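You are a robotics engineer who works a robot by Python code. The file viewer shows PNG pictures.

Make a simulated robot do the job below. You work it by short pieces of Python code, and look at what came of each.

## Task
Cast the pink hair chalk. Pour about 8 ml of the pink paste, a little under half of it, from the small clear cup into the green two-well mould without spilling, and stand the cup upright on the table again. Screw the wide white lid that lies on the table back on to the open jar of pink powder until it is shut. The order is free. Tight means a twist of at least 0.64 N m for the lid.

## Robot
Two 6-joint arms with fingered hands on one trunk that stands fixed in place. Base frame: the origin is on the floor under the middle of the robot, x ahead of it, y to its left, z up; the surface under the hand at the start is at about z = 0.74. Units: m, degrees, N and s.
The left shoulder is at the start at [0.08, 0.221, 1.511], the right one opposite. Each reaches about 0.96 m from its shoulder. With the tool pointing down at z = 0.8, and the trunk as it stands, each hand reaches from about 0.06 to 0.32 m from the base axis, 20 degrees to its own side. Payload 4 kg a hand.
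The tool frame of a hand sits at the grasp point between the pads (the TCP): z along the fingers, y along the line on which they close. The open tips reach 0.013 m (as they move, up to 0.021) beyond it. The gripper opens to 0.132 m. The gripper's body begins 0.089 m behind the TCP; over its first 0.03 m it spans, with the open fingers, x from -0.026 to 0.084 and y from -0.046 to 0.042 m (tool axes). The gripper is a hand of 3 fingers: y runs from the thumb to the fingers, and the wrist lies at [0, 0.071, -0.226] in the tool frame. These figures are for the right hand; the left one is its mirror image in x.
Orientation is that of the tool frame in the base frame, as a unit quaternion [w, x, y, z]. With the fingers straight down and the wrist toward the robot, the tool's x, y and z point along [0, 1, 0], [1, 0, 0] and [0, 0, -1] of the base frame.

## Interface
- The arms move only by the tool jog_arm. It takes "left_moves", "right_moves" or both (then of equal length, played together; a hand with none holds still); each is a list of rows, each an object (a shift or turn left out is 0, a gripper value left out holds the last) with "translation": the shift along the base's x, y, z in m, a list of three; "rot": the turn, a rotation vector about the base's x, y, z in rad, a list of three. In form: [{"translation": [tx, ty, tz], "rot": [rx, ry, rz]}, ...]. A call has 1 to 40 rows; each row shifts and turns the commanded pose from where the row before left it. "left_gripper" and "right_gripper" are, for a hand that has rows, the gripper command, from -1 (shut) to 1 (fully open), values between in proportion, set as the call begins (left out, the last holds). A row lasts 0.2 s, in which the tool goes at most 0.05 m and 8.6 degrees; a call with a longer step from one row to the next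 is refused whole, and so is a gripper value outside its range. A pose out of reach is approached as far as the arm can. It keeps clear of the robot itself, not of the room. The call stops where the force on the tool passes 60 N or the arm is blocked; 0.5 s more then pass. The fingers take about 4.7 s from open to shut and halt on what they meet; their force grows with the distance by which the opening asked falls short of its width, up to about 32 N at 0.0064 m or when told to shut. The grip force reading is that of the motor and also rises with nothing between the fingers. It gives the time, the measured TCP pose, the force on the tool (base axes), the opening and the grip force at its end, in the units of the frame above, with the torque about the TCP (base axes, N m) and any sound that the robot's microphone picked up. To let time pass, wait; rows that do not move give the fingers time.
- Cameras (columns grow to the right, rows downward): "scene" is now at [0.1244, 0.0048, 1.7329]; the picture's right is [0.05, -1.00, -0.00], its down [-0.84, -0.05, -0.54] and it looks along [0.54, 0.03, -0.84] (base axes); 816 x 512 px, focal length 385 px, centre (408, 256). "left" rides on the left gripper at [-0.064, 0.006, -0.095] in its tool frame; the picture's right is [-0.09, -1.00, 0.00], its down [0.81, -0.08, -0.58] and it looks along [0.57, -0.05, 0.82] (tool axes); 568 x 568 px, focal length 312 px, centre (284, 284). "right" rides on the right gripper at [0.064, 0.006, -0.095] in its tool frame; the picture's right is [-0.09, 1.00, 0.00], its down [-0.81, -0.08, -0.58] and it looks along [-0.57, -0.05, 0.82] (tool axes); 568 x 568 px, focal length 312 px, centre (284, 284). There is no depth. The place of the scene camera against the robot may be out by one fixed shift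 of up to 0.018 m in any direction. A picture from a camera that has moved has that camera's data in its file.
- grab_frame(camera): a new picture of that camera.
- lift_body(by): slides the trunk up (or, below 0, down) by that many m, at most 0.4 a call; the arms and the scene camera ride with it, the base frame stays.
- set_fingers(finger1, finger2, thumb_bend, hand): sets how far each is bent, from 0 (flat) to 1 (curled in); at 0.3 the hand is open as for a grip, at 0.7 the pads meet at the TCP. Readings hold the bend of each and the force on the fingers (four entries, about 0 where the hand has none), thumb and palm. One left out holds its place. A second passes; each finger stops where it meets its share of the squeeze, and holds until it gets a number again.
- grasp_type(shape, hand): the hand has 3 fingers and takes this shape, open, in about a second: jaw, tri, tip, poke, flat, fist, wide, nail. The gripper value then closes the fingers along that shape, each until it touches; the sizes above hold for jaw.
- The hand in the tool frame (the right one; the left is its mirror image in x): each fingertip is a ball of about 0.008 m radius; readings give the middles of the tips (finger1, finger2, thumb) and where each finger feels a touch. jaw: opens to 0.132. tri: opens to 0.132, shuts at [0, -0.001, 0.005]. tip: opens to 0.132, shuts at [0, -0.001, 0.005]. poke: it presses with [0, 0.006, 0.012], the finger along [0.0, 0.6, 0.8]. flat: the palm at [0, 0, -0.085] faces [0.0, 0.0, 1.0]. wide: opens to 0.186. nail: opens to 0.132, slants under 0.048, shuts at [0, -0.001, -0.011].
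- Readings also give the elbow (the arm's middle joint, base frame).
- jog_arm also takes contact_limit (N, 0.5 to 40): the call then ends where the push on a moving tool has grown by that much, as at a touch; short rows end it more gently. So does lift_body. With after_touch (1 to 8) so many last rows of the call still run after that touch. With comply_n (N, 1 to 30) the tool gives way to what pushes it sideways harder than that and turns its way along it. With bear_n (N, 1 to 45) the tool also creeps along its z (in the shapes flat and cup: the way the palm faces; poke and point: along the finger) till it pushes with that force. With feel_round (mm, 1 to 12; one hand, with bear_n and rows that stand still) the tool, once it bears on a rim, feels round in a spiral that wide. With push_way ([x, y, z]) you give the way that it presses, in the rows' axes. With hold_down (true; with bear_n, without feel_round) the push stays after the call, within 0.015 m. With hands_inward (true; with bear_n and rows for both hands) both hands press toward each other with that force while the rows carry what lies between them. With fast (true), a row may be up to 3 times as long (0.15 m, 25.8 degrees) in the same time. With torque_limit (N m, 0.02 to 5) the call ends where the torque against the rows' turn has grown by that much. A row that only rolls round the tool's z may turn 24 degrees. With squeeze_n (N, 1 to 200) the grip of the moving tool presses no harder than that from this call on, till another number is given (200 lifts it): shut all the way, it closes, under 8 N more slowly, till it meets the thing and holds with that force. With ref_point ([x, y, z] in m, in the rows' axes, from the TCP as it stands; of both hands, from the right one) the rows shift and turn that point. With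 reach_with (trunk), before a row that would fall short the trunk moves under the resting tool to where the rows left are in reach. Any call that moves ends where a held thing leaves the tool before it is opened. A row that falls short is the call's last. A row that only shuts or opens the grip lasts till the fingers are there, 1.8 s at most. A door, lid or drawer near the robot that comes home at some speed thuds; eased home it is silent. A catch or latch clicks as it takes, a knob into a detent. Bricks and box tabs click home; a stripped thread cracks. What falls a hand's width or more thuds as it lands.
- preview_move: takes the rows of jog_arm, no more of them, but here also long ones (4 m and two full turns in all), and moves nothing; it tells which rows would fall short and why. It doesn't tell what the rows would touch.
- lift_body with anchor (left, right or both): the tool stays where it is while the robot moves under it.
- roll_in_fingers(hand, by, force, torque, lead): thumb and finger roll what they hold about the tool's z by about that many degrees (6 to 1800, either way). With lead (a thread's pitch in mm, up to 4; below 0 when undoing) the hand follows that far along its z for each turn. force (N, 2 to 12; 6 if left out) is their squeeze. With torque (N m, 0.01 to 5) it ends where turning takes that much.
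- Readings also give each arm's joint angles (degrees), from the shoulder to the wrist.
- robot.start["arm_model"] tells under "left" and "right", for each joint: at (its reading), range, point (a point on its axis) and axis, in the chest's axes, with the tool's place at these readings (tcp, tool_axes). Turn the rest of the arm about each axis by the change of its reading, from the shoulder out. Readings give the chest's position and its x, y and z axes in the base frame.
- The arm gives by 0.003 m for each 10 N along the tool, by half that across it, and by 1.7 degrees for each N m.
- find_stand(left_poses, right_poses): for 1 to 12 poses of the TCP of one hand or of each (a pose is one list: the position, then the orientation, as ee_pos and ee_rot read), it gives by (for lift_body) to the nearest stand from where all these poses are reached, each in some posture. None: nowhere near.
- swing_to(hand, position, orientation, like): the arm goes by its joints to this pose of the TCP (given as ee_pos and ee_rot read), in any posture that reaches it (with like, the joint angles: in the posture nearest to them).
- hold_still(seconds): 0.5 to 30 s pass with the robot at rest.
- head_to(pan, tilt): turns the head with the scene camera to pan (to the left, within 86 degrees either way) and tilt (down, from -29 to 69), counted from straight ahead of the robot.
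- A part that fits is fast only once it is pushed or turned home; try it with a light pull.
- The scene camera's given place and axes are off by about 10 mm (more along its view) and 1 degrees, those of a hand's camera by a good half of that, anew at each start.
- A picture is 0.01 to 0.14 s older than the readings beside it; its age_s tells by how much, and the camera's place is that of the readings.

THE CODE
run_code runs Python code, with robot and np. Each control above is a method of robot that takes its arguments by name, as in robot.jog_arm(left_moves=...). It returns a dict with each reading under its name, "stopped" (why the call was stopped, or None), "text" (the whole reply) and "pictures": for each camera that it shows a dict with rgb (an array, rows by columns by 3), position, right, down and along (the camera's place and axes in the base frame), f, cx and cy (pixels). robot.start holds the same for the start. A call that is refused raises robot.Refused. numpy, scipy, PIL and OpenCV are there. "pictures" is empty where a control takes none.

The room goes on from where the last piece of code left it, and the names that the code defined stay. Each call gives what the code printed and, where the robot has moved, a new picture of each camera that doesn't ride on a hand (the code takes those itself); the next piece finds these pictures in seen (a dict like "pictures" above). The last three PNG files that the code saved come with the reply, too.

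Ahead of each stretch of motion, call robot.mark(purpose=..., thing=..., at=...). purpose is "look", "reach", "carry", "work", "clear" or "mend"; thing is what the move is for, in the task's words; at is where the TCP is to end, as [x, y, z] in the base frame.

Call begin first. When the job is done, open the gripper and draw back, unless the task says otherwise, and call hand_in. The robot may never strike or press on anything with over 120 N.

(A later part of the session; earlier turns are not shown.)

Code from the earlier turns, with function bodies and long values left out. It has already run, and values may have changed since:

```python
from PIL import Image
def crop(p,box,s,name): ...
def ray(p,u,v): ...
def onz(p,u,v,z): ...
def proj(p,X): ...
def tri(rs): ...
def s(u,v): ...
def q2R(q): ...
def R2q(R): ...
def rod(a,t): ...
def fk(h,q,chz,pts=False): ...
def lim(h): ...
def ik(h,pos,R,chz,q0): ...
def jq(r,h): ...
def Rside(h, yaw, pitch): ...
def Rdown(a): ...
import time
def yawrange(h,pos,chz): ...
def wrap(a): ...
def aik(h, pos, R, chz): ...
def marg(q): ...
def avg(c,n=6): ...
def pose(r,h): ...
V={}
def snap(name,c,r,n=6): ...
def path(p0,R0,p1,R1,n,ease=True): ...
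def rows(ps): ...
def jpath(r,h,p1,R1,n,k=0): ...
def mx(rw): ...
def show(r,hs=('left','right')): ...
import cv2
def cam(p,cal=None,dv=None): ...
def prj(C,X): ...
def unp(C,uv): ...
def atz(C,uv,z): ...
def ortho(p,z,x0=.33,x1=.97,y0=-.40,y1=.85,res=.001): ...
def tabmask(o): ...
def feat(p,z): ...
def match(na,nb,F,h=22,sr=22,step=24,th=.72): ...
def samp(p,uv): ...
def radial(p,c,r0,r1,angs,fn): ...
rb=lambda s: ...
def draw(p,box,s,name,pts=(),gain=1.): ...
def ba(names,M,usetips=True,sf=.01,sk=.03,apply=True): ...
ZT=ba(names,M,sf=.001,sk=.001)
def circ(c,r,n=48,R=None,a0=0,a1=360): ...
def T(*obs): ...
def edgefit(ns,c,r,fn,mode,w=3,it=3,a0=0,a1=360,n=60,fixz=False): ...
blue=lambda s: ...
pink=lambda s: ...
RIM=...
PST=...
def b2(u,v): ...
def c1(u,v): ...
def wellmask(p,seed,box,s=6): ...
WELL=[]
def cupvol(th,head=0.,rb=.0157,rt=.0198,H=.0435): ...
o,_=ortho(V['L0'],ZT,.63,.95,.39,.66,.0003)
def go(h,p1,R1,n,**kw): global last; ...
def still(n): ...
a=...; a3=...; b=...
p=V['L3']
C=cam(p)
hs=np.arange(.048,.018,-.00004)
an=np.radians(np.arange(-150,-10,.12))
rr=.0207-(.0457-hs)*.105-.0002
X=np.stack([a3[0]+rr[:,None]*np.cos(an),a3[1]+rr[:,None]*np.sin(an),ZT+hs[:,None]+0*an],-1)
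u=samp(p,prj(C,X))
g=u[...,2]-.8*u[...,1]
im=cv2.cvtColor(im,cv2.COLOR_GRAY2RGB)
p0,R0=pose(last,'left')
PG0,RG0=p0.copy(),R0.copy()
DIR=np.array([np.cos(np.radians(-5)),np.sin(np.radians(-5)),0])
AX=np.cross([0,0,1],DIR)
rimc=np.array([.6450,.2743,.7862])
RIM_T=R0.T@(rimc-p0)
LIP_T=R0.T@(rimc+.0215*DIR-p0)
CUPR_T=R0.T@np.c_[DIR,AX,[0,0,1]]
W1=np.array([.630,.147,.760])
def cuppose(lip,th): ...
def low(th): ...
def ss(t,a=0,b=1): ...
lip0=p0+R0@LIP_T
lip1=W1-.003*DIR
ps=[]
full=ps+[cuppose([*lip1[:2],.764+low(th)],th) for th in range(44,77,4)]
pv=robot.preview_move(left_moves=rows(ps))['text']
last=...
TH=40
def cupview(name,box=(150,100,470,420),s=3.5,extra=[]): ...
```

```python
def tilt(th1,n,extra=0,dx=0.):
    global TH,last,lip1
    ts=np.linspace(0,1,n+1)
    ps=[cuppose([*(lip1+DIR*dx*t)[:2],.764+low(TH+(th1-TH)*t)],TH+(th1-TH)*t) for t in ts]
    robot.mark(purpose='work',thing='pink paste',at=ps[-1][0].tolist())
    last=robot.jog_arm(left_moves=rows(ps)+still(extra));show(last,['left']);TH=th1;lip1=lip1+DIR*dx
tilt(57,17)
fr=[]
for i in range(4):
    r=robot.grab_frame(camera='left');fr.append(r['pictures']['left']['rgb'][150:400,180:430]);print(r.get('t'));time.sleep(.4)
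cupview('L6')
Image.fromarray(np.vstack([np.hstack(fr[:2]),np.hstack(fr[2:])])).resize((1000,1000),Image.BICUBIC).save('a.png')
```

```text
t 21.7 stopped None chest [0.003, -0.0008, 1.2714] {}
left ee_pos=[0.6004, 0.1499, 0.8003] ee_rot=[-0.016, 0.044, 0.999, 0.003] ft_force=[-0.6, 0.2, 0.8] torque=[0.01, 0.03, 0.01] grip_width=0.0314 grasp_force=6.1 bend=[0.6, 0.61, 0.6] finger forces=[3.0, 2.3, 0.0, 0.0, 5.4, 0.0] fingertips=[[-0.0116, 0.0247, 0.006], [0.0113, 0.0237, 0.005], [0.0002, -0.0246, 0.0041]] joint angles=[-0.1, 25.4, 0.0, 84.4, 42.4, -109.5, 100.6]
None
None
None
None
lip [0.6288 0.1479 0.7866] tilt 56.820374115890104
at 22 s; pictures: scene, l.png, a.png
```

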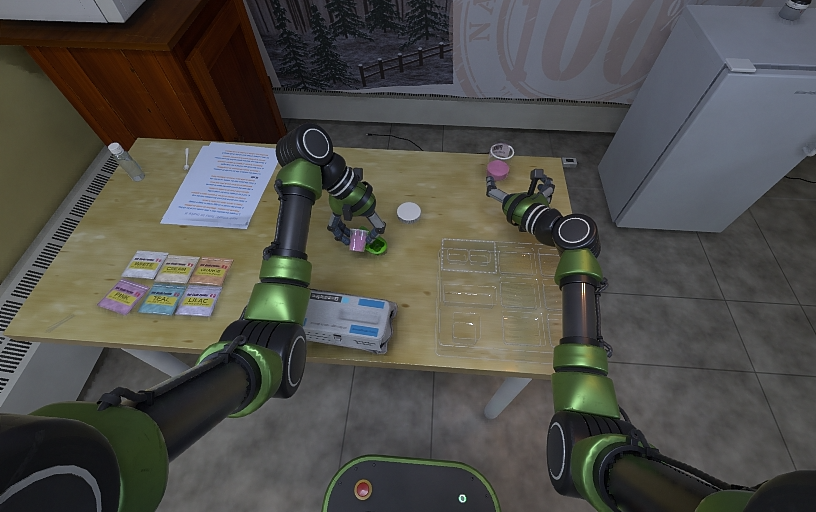

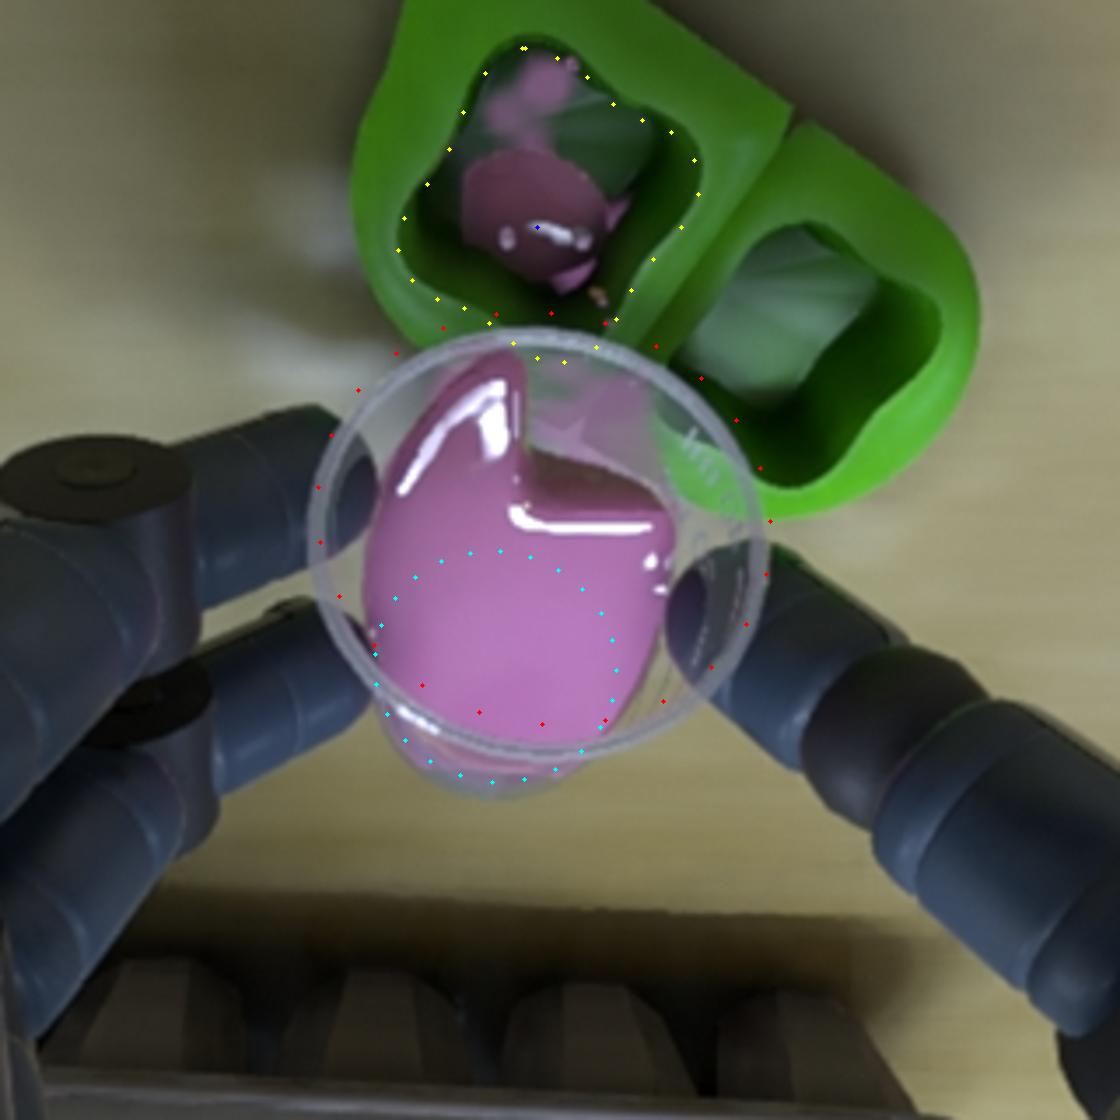

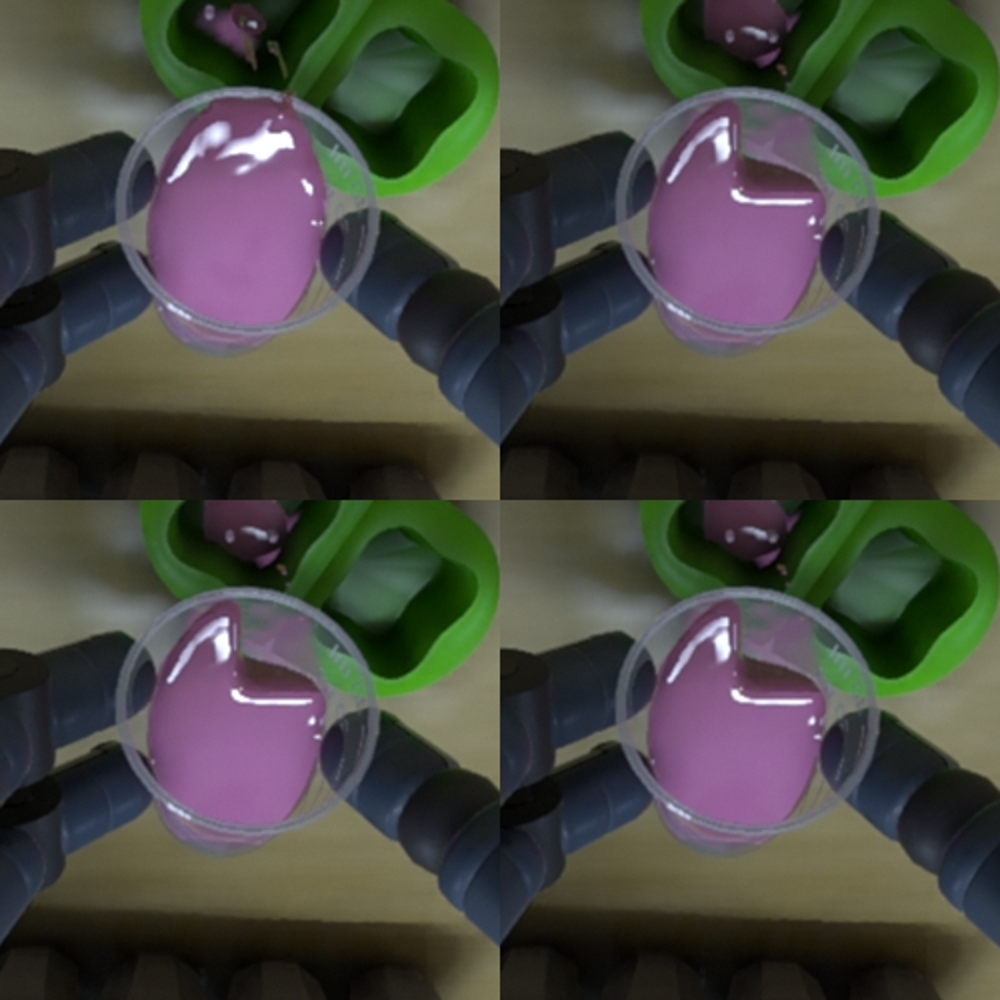

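```python
last=robot.hold_still(seconds=1.0);show(last,['left']);print([l for l in last['text'].split('\n') if 'force' in l or 'mean' in l])
cupview('L7',box=(170,70,470,370),s=3.7)
```

```text
t 23.5 stopped None chest [0.0029, -0.0008, 1.2714] {}
left ee_pos=[0.6002, 0.15, 0.8002] ee_rot=[-0.017, 0.043, 0.999, 0.003] ft_force=[-0.5, -0.8, -0.6] torque=[0.04, -0.02, 0.02] grip_width=0.0314 grasp_force=5.8 bend=[0.6, 0.61, 0.6] finger forces=[3.0, 2.4, 0.1, 0.0, 5.6, 0.0] fingertips=[[-0.0116, 0.0247, 0.006], [0.0113, 0.0237, 0.005], [0.0002, -0.0246, 0.0041]] joint angles=[-0.1, 25.5, 0.0, 84.3, 42.4, -109.5, 100.6]
['left_ft_force: [-0.5, -0.8, -0.6]', 'left_mean force: [-0.08, 0.22, -0.43]', 'left_grasp_force: 5.8', 'left_finger forces: [3.0, 2.4, 0.1, 0.0, 5.6, 0.0]', 'right_ft_force: [-0.2, 1.2, -0.5]', 'right_mean force: [0.03, 0.06, -0.05]', 'right_grasp_force: 0.1', 'right_finger forces: [0.1, 0.1, 0.0, 0.1, 0.1, 0.0]']
lip [0.6286 0.1481 0.7864] tilt 56.93464879568944
at 23 s; pictures: scene, l.png
```

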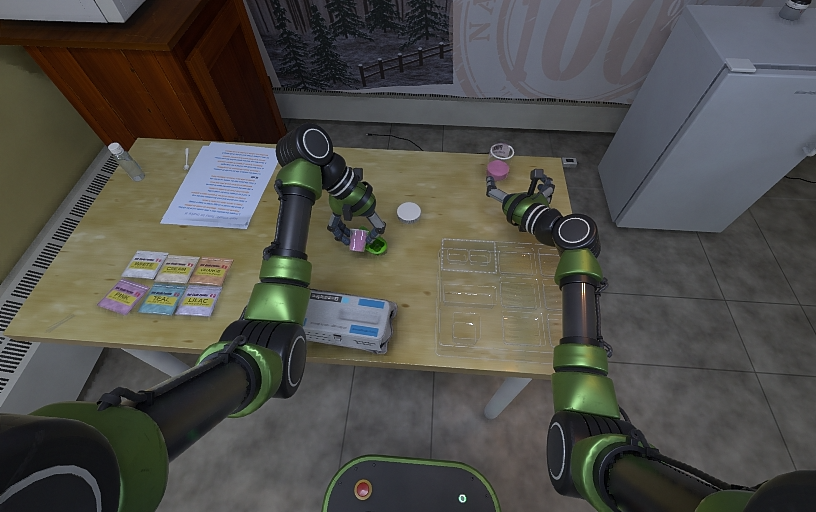

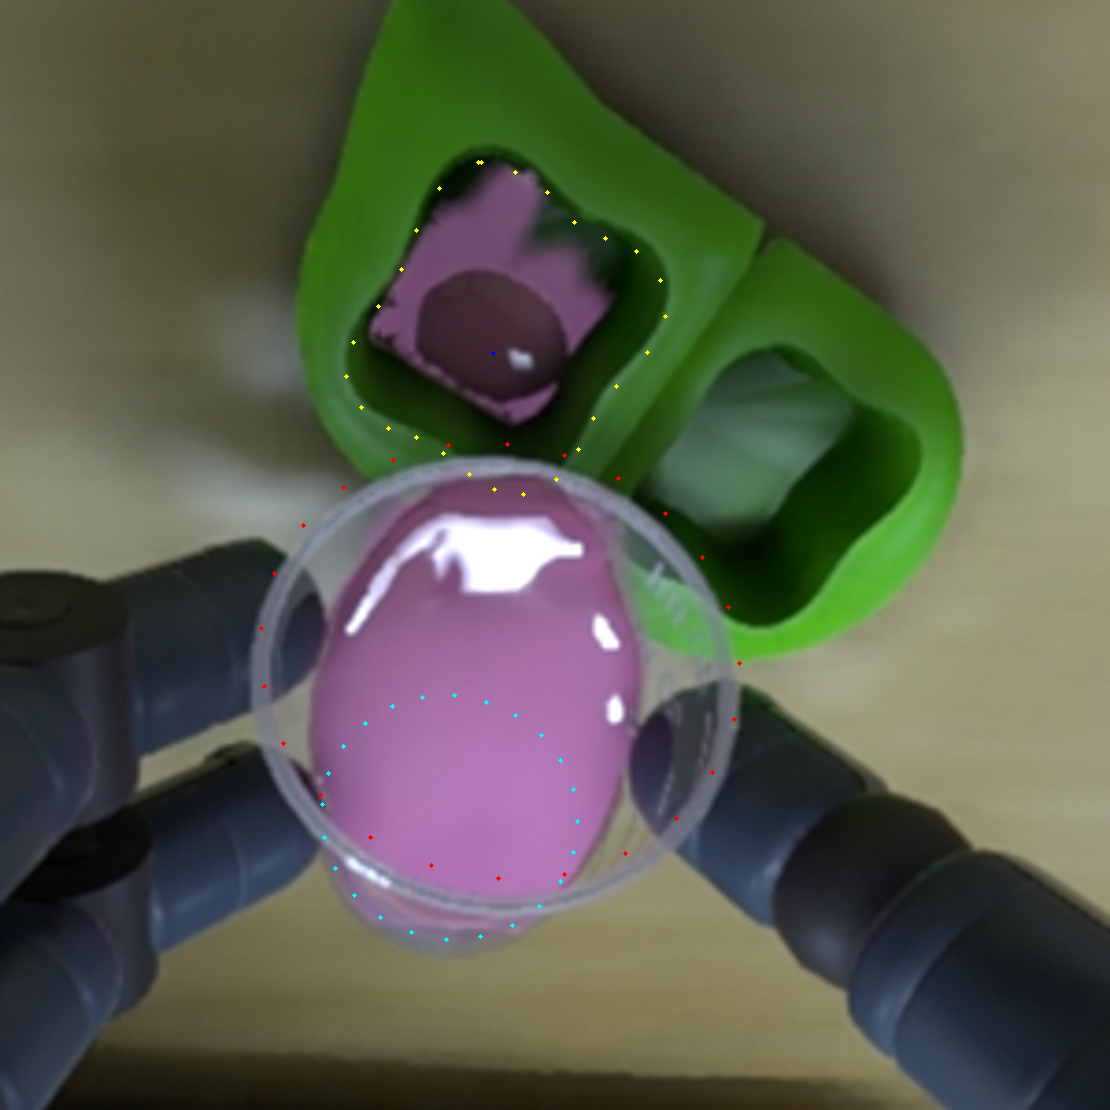

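```python
print([(t,round(cupvol(t,.0028),1)) for t in range(52,74,2)])
tilt(63,14,dx=.001)
fr=[]
for i in range(4):
    r=robot.grab_frame(camera='left');fr.append(r['pictures']['left']['rgb'][70:340,180:450])
cupview('L8',box=(170,50,470,350),s=3.7)
Image.fromarray(np.vstack([np.hstack(fr[:2]),np.hstack(fr[2:])])).resize((1080,1080),Image.BICUBIC).save('a.png')
```

```text
[(52, np.float64(21.4)), (54, np.float64(19.9)), (56, np.float64(18.3)), (58, np.float64(16.8)), (60, np.float64(15.3)), (62, np.float64(13.8)), (64, np.float64(12.4)), (66, np.float64(11.0)), (68, np.float64(9.7)), (70, np.float64(8.5)), (72, np.float64(7.3))]
t 26.7 stopped None chest [0.003, -0.0009, 1.2714] {}
left ee_pos=[0.6025, 0.1489, 0.8003] ee_rot=[-0.069, 0.044, 0.997, 0.004] ft_force=[-0.3, 0.1, -0.1] torque=[0.0, 0.04, 0.0] grip_width=0.0314 grasp_force=6.0 bend=[0.6, 0.61, 0.6] finger forces=[3.0, 2.4, 0.0, 0.1, 5.6, 0.1] fingertips=[[-0.0116, 0.0247, 0.006], [0.0113, 0.0237, 0.005], [0.0002, -0.0246, 0.0041]] joint angles=[-0.3, 29.5, 0.0, 77.2, 42.8, -111.6, 102.8]
lip [0.6293 0.147  0.7836] tilt 62.896379093865484
at 29 s; pictures: scene, l.png, a.png
```

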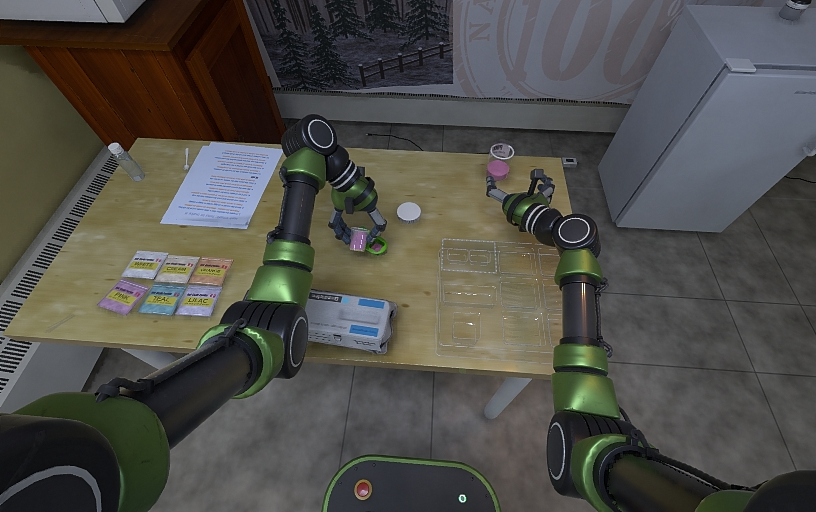

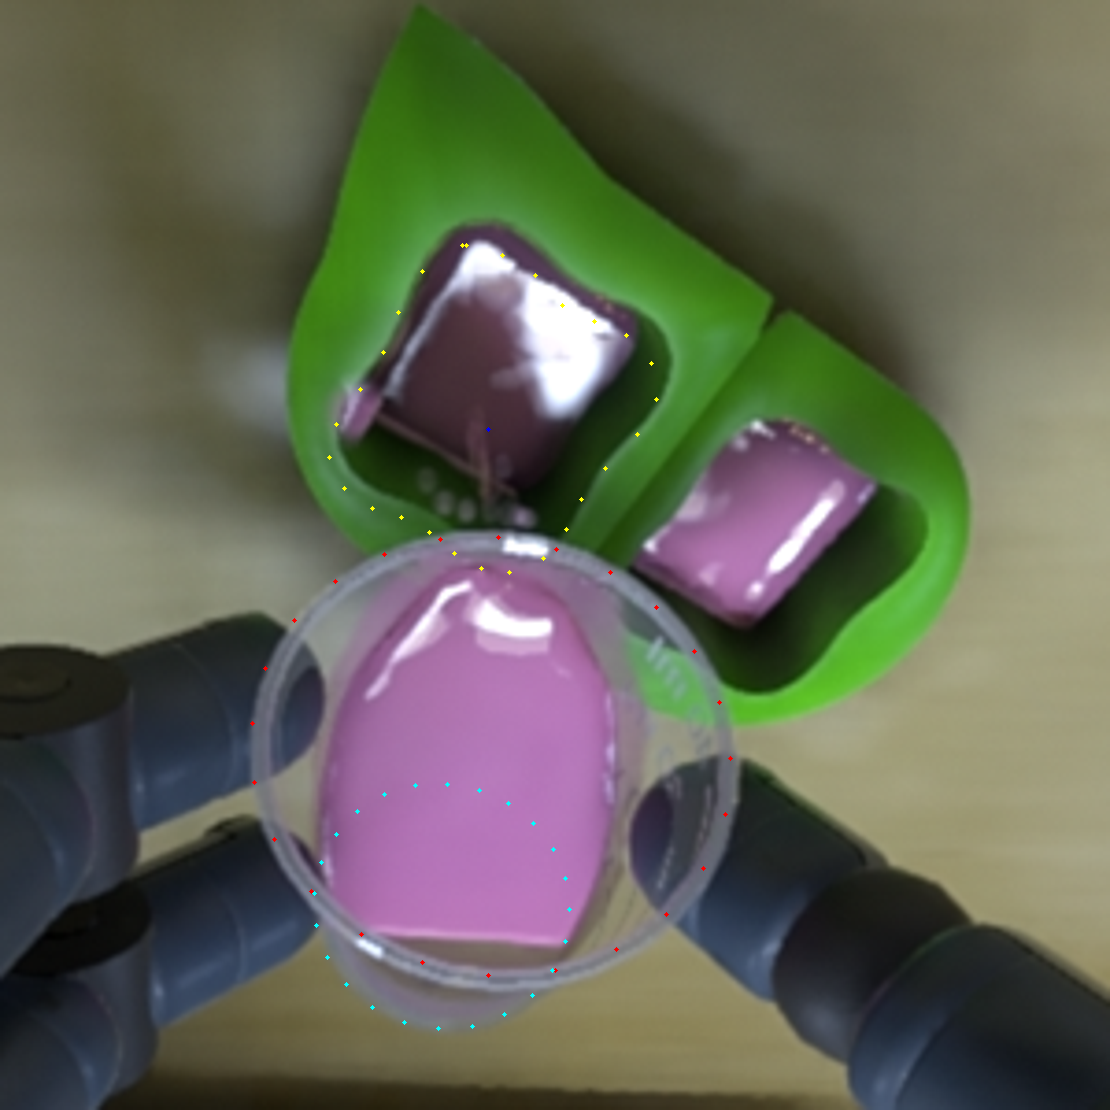

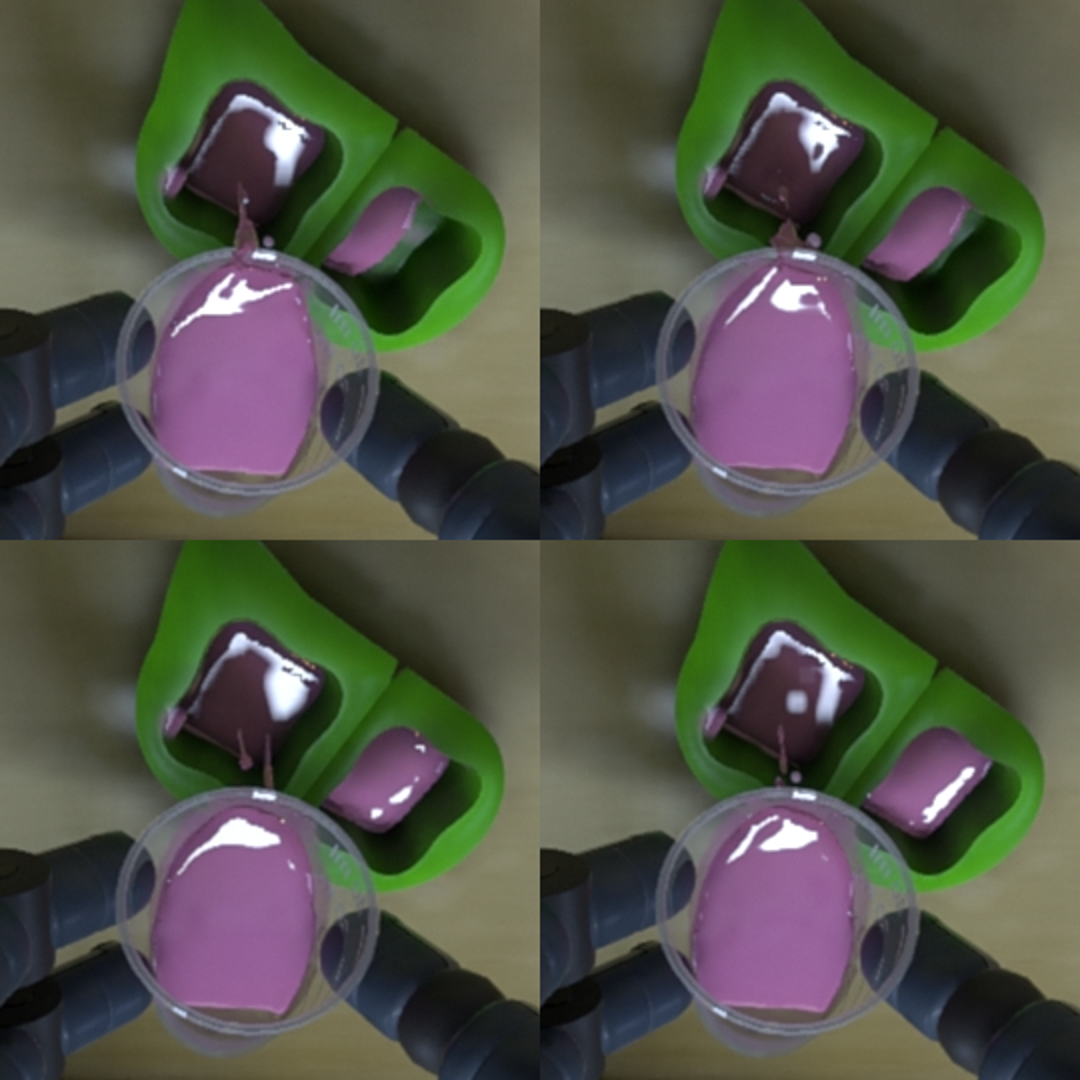

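```python
tilt(38,5,extra=2)
cupview('L9',box=(150,70,470,390),s=3.5)
p=snap('L9','left',last,8)
draw(p,(150,70,470,390),3.5,'l.png',[],1.5)
```

```text
t 30.3 stopped None chest [0.0023, -0.0008, 1.2714] {}
left ee_pos=[0.5971, 0.1505, 0.8044] ee_rot=[0.149, 0.042, 0.988, -0.007] ft_force=[0.5, 0.0, -1.0] torque=[0.0, -0.02, 0.0] grip_width=0.0314 grasp_force=6.1 bend=[0.6, 0.61, 0.6] finger forces=[3.0, 2.4, 0.1, 0.0, 5.6, 0.1] fingertips=[[-0.0116, 0.0247, 0.006], [0.0113, 0.0237, 0.005], [0.0002, -0.0246, 0.0041]] joint angles=[0.8, 13.9, 0.0, 100.2, 42.1, -98.6, 90.5]
lip [0.6284 0.1483 0.8007] tilt 37.81850988858037
at 31 s; pictures: scene, l.png
```

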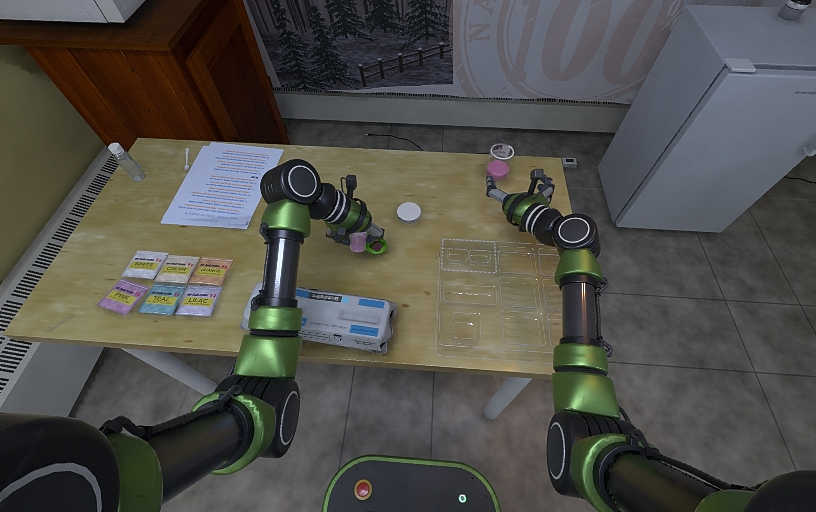

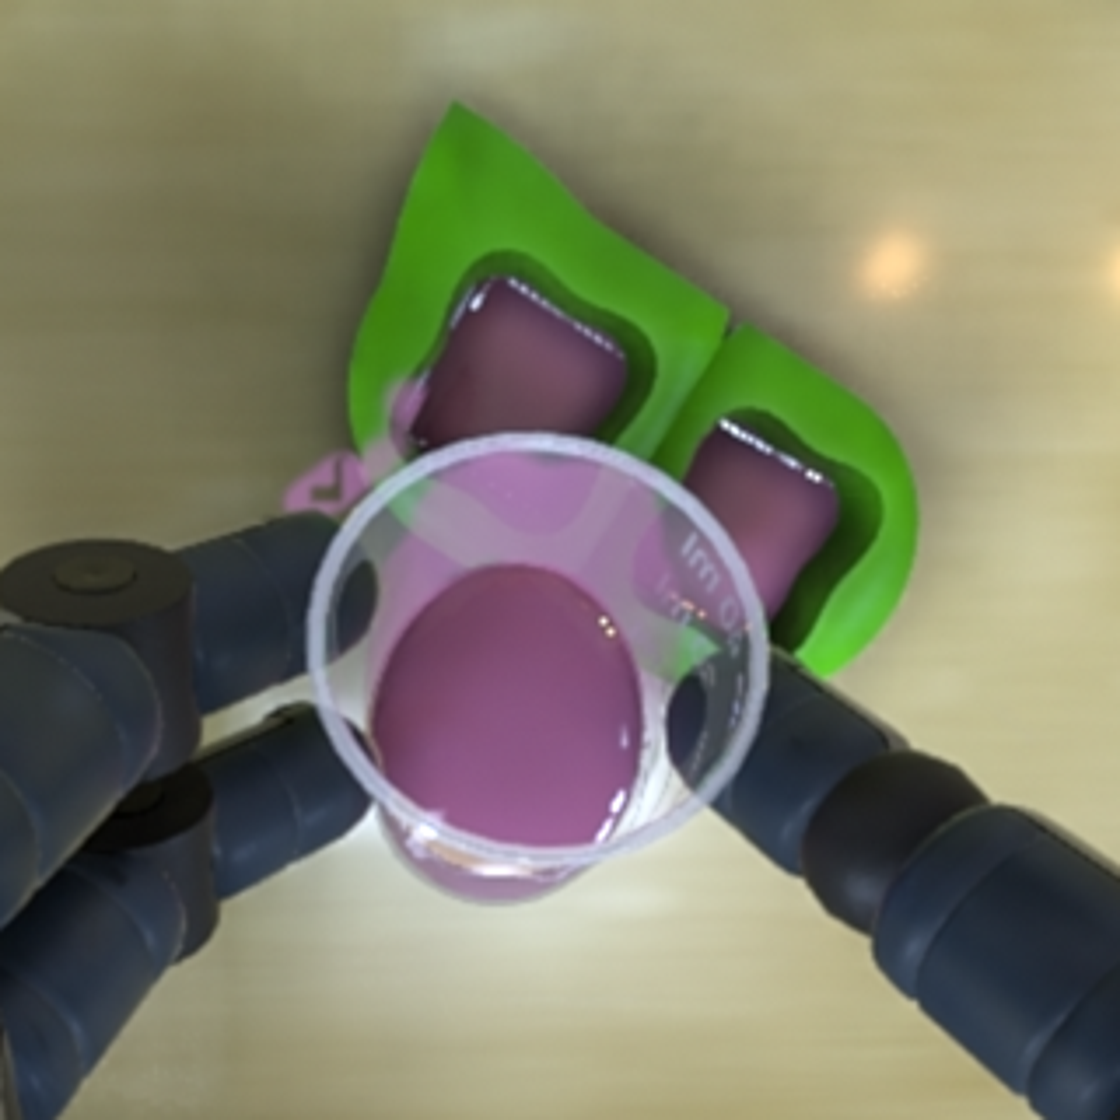

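```python
def cupframe(p):
    C=cam(p);C4=cam(V['L4'])
    Rm=C[1]@C4[1].T
    c=C[0]+Rm@(np.array([.6451,.2735,.7862])-C4[0]);b=C[0]+Rm@(np.array([.6446,.2750,.7403])-C4[0])
    a=(c-b)/np.linalg.norm(c-b);return C,c,b,a
def wallhit(p,uv):
    C,c,b,a=cupframe(p);o,d=unp(C,uv);ts=np.arange(.07,.16,.00002);X=o+ts[:,None]*d
    h=(X-b)@a;r=np.linalg.norm(X-b-h[:,None]*a,axis=1);ins=r<.0157+.106*h
    i=np.where(ins)[0][-1];return X[i],h[i]
def volbelow(p,z,h0=.0025):
    C,c,b,a=cupframe(p);hs=np.arange(h0,.046,.0001)+.00005;r=.0157+.106*hs;s=max(np.hypot(a[0],a[1]),1e-4)
    u=np.clip((b[2]+hs*a[2]-z)/s/r,-1,1);return (r*r*(np.arccos(u)-u*np.sqrt(1-u*u))).sum()*.0001*1e6
for n,uvs in [('L4',[(150+583/4,150+332/4),(150+700/4,150+380/4),(150+460/4,150+382/4)]),('L5',[(150+520/3.5,100+400/3.5),(150+620/3.5,100+455/3.5),(150+420/3.5,100+452/3.5)]),('L9',[(150+520/3.5,70+564/3.5),(150+610/3.5,70+612/3.5),(150+425/3.5,70+606/3.5)])]:
    for uv in uvs:
        X,h=wallhit(V[n],uv);print(n,round(h,4),round(volbelow(V[n],X[2]),1))
p=V['L9'];C,c,b,a=cupframe(p);Rc=np.c_[np.cross(AX,a),AX,a]
print('spot',atz(C,[(150+283/3.5,70+500/3.5),(150+340/3.5,70+450/3.5),(150+360/3.5,70+500/3.5)],ZT))
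draw(p,(200,140,400,340),5,'l.png',[prj(C,circ(c,.021,24,Rc)),prj(C,circ(b,.016,24,Rc))],1.5)
```

```text
L4 0.0242 19.8
L4 0.0237 18.9
L4 0.0222 18.2
L5 0.0361 15.9
L5 0.0322 14.4
L5 0.0312 15.2
L9 0.0256 7.8
L9 0.0234 8.3
L9 0.0207 6.7
spot [[0.6167 0.1816 0.7403]
 [0.6241 0.1726 0.7403]
 [0.6166 0.1698 0.7403]]
at 31 s; pictures: l.png
```

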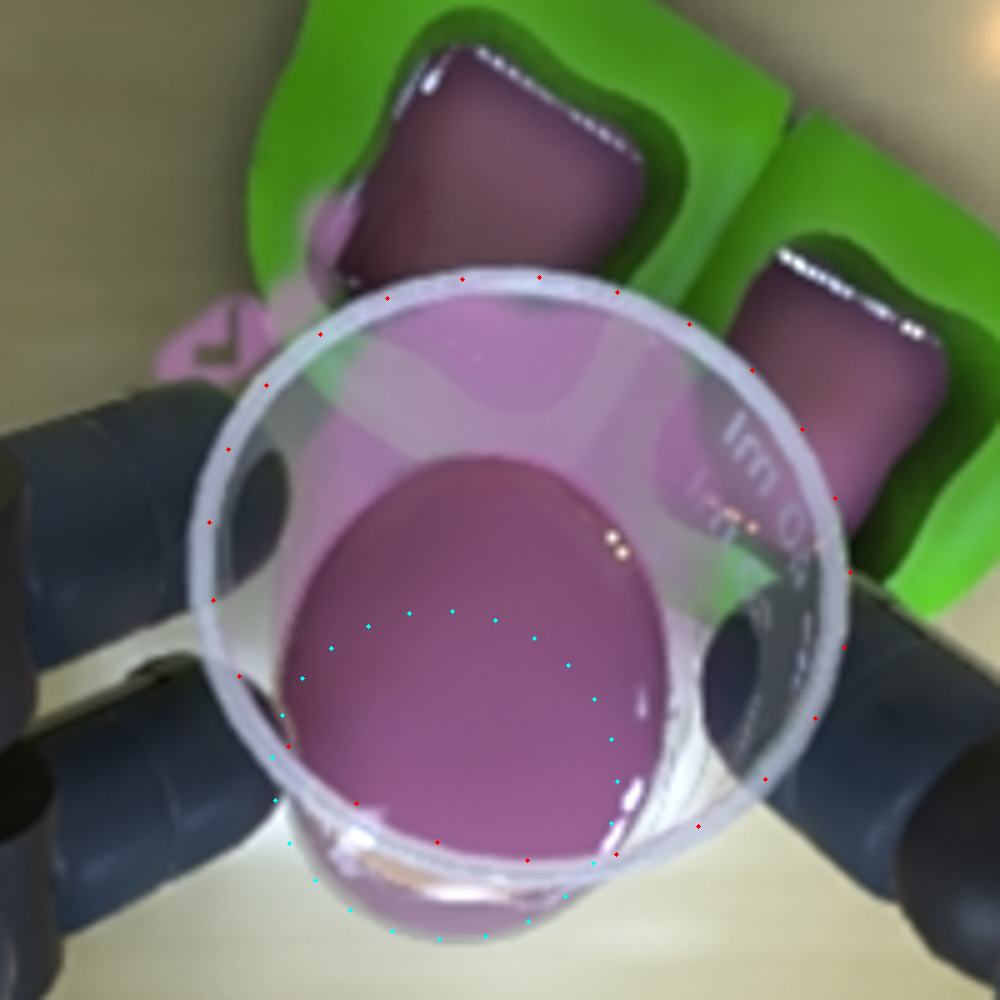

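```python
ps=[]
for t in np.linspace(1,0,21):
    th=TH*ss(t,.4,1);xy=lip0[:2]+(lip1-lip0)[:2]*ss(t,.15,.88)
    zb0=lip0[2]-.046
    zb=zb0+.04*ss(t,0,.42)+(.764-zb0-.04)*ss(t,.68,1)
    ps.append(cuppose([*xy,zb+low(th)],th))
robot.mark(purpose='carry',thing='small clear cup',at=ps[-1][0].tolist())
last=robot.jog_arm(left_moves=rows(ps)+still(2));show(last,['left']);print(last.get('left_mean force'),PG0)
p=snap('L10','left',last,8);C,c,b,a=cupframe(p)
draw(p,(0,0,568,568),2,'l.png',[],1.2)
draw(p,(225,180,385,340),7,'a.png',[prj(C,circ(b+a*h,.0157+.106*h,36)) for h in [.0242,.016,0]],1.3)
crop(avg('scene'),(290,200,430,270),9,'b.png')
```

```text
t 35.5 stopped None chest [0.0022, -0.0004, 1.2714] {}
left ee_pos=[0.6402, 0.2757, 0.7723] ee_rot=[0.461, 0.04, 0.886, -0.02] ft_force=[0.8, 0.4, 0.0] torque=[0.01, -0.01, -0.02] grip_width=0.0314 grasp_force=6.4 bend=[0.6, 0.61, 0.6] finger forces=[3.1, 2.4, 0.1, 0.0, 5.6, 0.0] fingertips=[[-0.0116, 0.0247, 0.006], [0.0113, 0.0237, 0.005], [0.0002, -0.0246, 0.0041]] joint angles=[20.5, 3.6, 0.0, 93.4, 61.1, -76.4, 39.0]
[0.07, -0.24, -0.09] [0.6394 0.2744 0.7699]
at 36 s; pictures: scene, l.png, a.png, b.png
```

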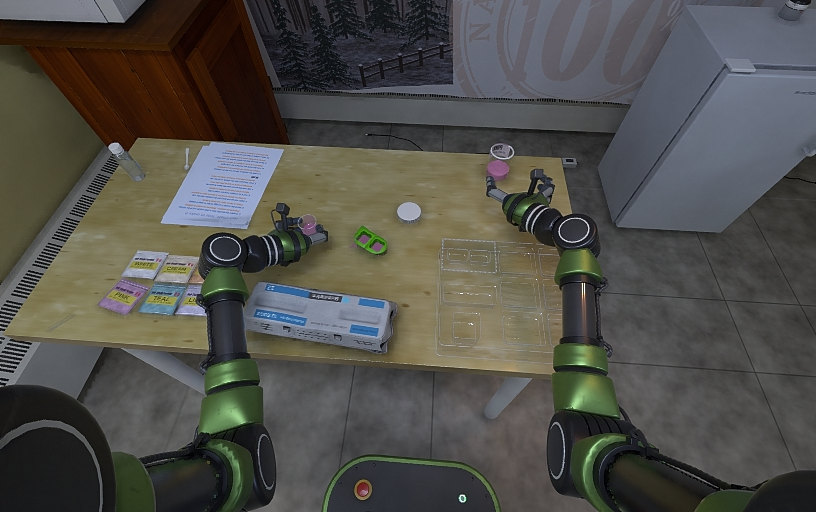

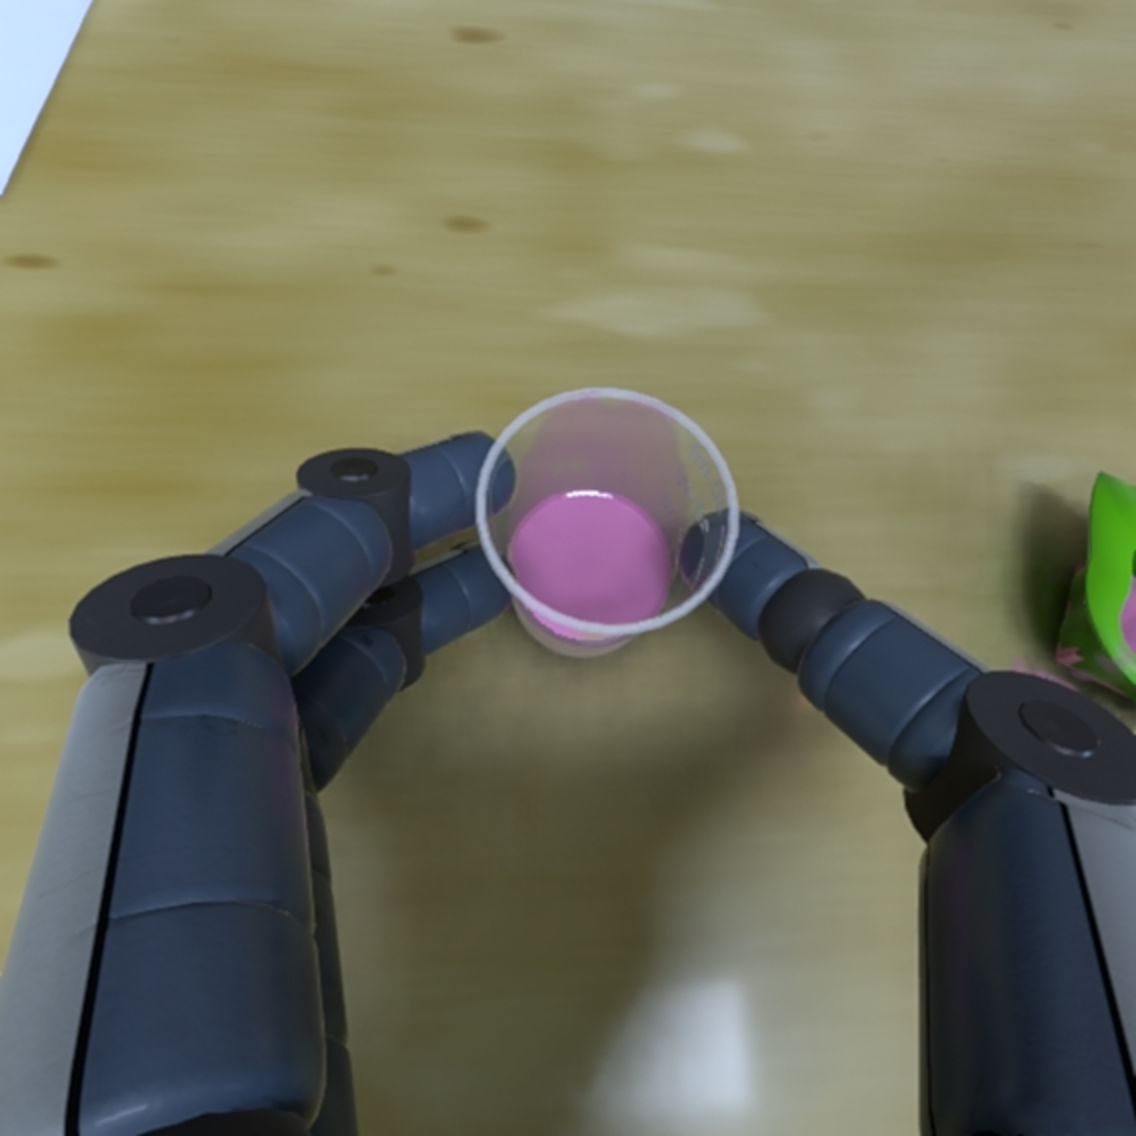

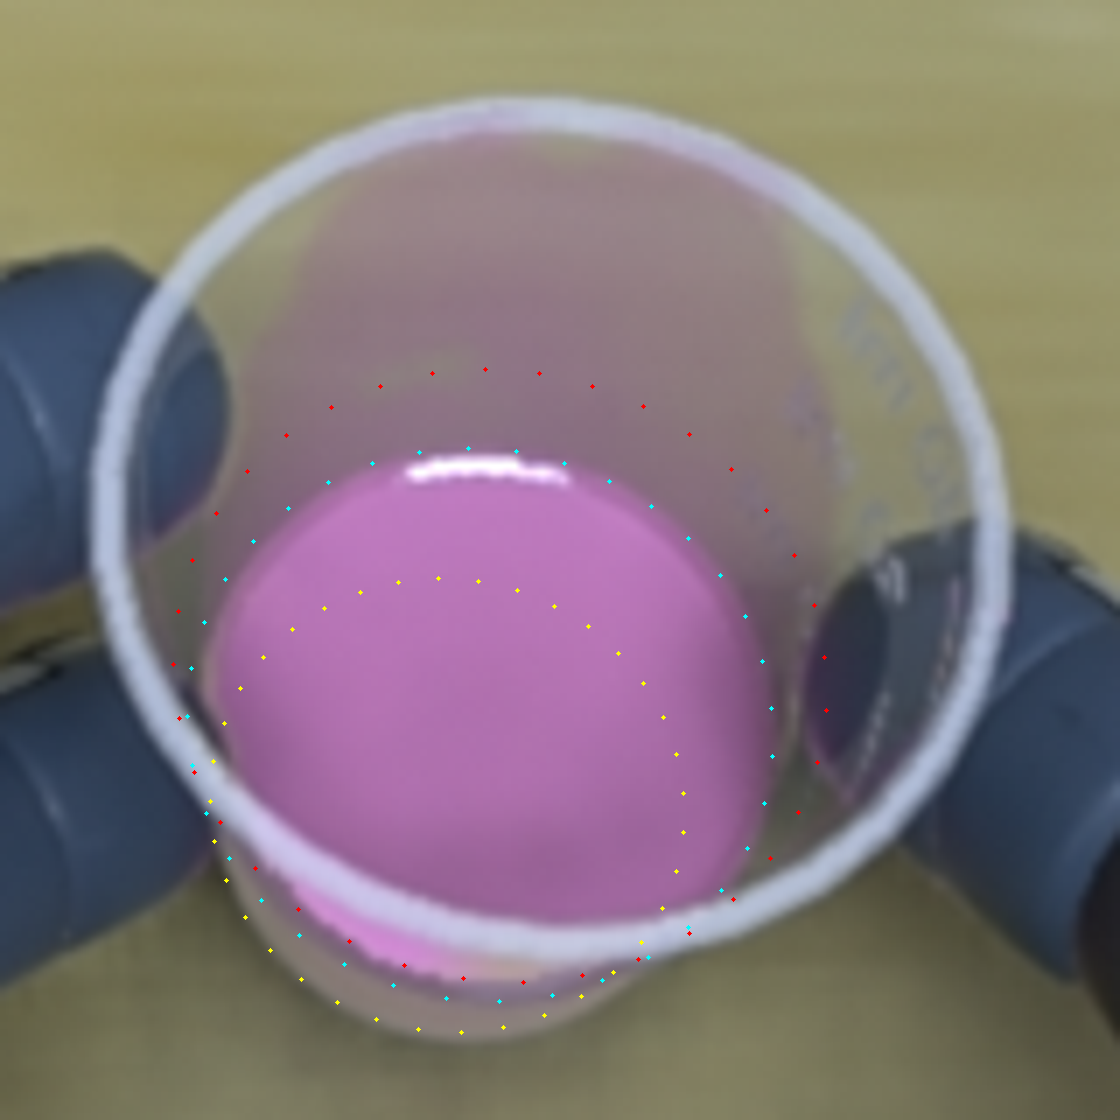

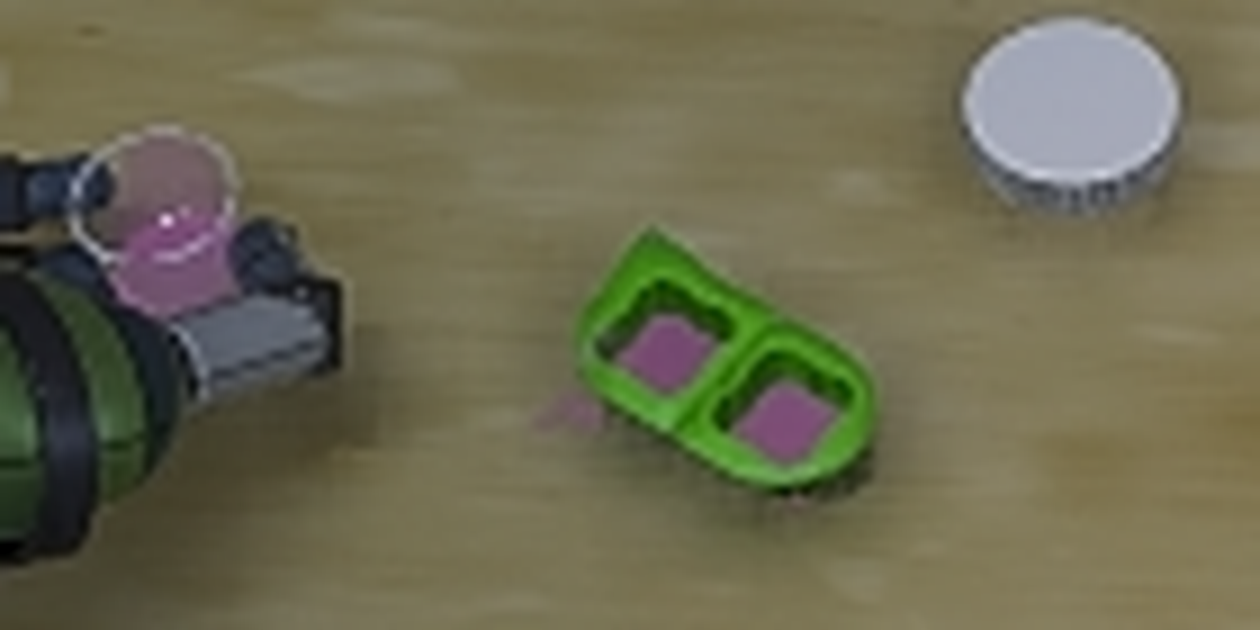

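```python
last=robot.jog_arm(left_moves=[{'translation':[0,0,-.0007],'rot':[0,0,0]}]*4,contact_limit=2.5);show(last,['left'])
A=list(range(0,360,5))
print(' '*28+''.join('|' if a%90==0 else '+' if a%30==0 else ' ' for a in A))
chz=last['chest position'][2]
for pos in [(.720,.05,.754),(.72,.05,.85),(.72,.0,.82),(.70,.0,.82),(.70,-.04,.82),(.68,.0,.82),(.68,.03,.82),(.68,-.04,.82),(.68,0,.86)]:
    print(f"{str(pos):26s} ["+''.join((' ' if not (o:=aik('left',pos,Rdown(a),chz)) else '#' if marg(o[0])>1 and o[0][2]>25 else '.') for a in A)+']')
print('tray',T(('S2',(230+851/4,190+196/4),1),('L1',(944,627),2),('S1',(436,291),1)))
print('tray',T(('S2',(230+1060/4,190+207/4),1),('R0',(375,129),1.6),('S1',(478.7,293.2),1)),T(('S2',(230+1066/4,190+329/4),1),('R0',(216,157),1.6),('S1',(479.8,320.6),1)))
```

```text
t 36.7 stopped None chest [0.0022, -0.0004, 1.2714] {}
left ee_pos=[0.6402, 0.276, 0.7695] ee_rot=[0.461, 0.04, 0.886, -0.02] ft_force=[-0.5, 0.0, -0.1] torque=[0.01, 0.03, 0.0] grip_width=0.0314 grasp_force=5.9 bend=[0.6, 0.61, 0.6] finger forces=[3.1, 2.5, 0.0, 0.0, 5.5, 0.0] fingertips=[[-0.0116, 0.0247, 0.006], [0.0113, 0.0237, 0.005], [0.0002, -0.0246, 0.0041]] joint angles=[20.5, 3.6, 0.0, 93.1, 61.1, -76.3, 38.7]
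                            |     +     +     |     +     +     |     +     +     |     +     +     
(0.72, 0.05, 0.754)        [                 ###############...###############                      ]
(0.72, 0.05, 0.85)         [           .####################...####################.                ]
(0.72, 0.0, 0.82)          [              .################...#################                     ]
(0.7, 0.0, 0.82)           [           .###################...####################                  ]
(0.7, -0.04, 0.82)         [             #################...#################.                     ]
(0.68, 0.0, 0.82)          [       .#######################...#######################.              ]
(0.68, 0.03, 0.82)         [     .#########################....#########################.           ]
(0.68, -0.04, 0.82)        [         .####################...####################.                  ]
(0.68, 0, 0.86)            [    .....######################...######################.....           ]
tray (array([ 0.6319, -0.0313,  0.7629]), [np.float64(0.004328560440988066), np.float64(0.00415147072310552), np.float64(0.00043882756240789606)])
tray (array([ 0.6195, -0.1458,  0.7883]), [np.float64(0.00040460335296709193), np.float64(0.0005232927754337584), np.float64(0.00027656713274433643)]) (array([ 0.5424, -0.1475,  0.7847]), [np.float64(0.0015808217201093357), np.float64(0.0011023478546227376), np.float64(0.000986919872704621)])
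at 37 s; pictures: scene
```

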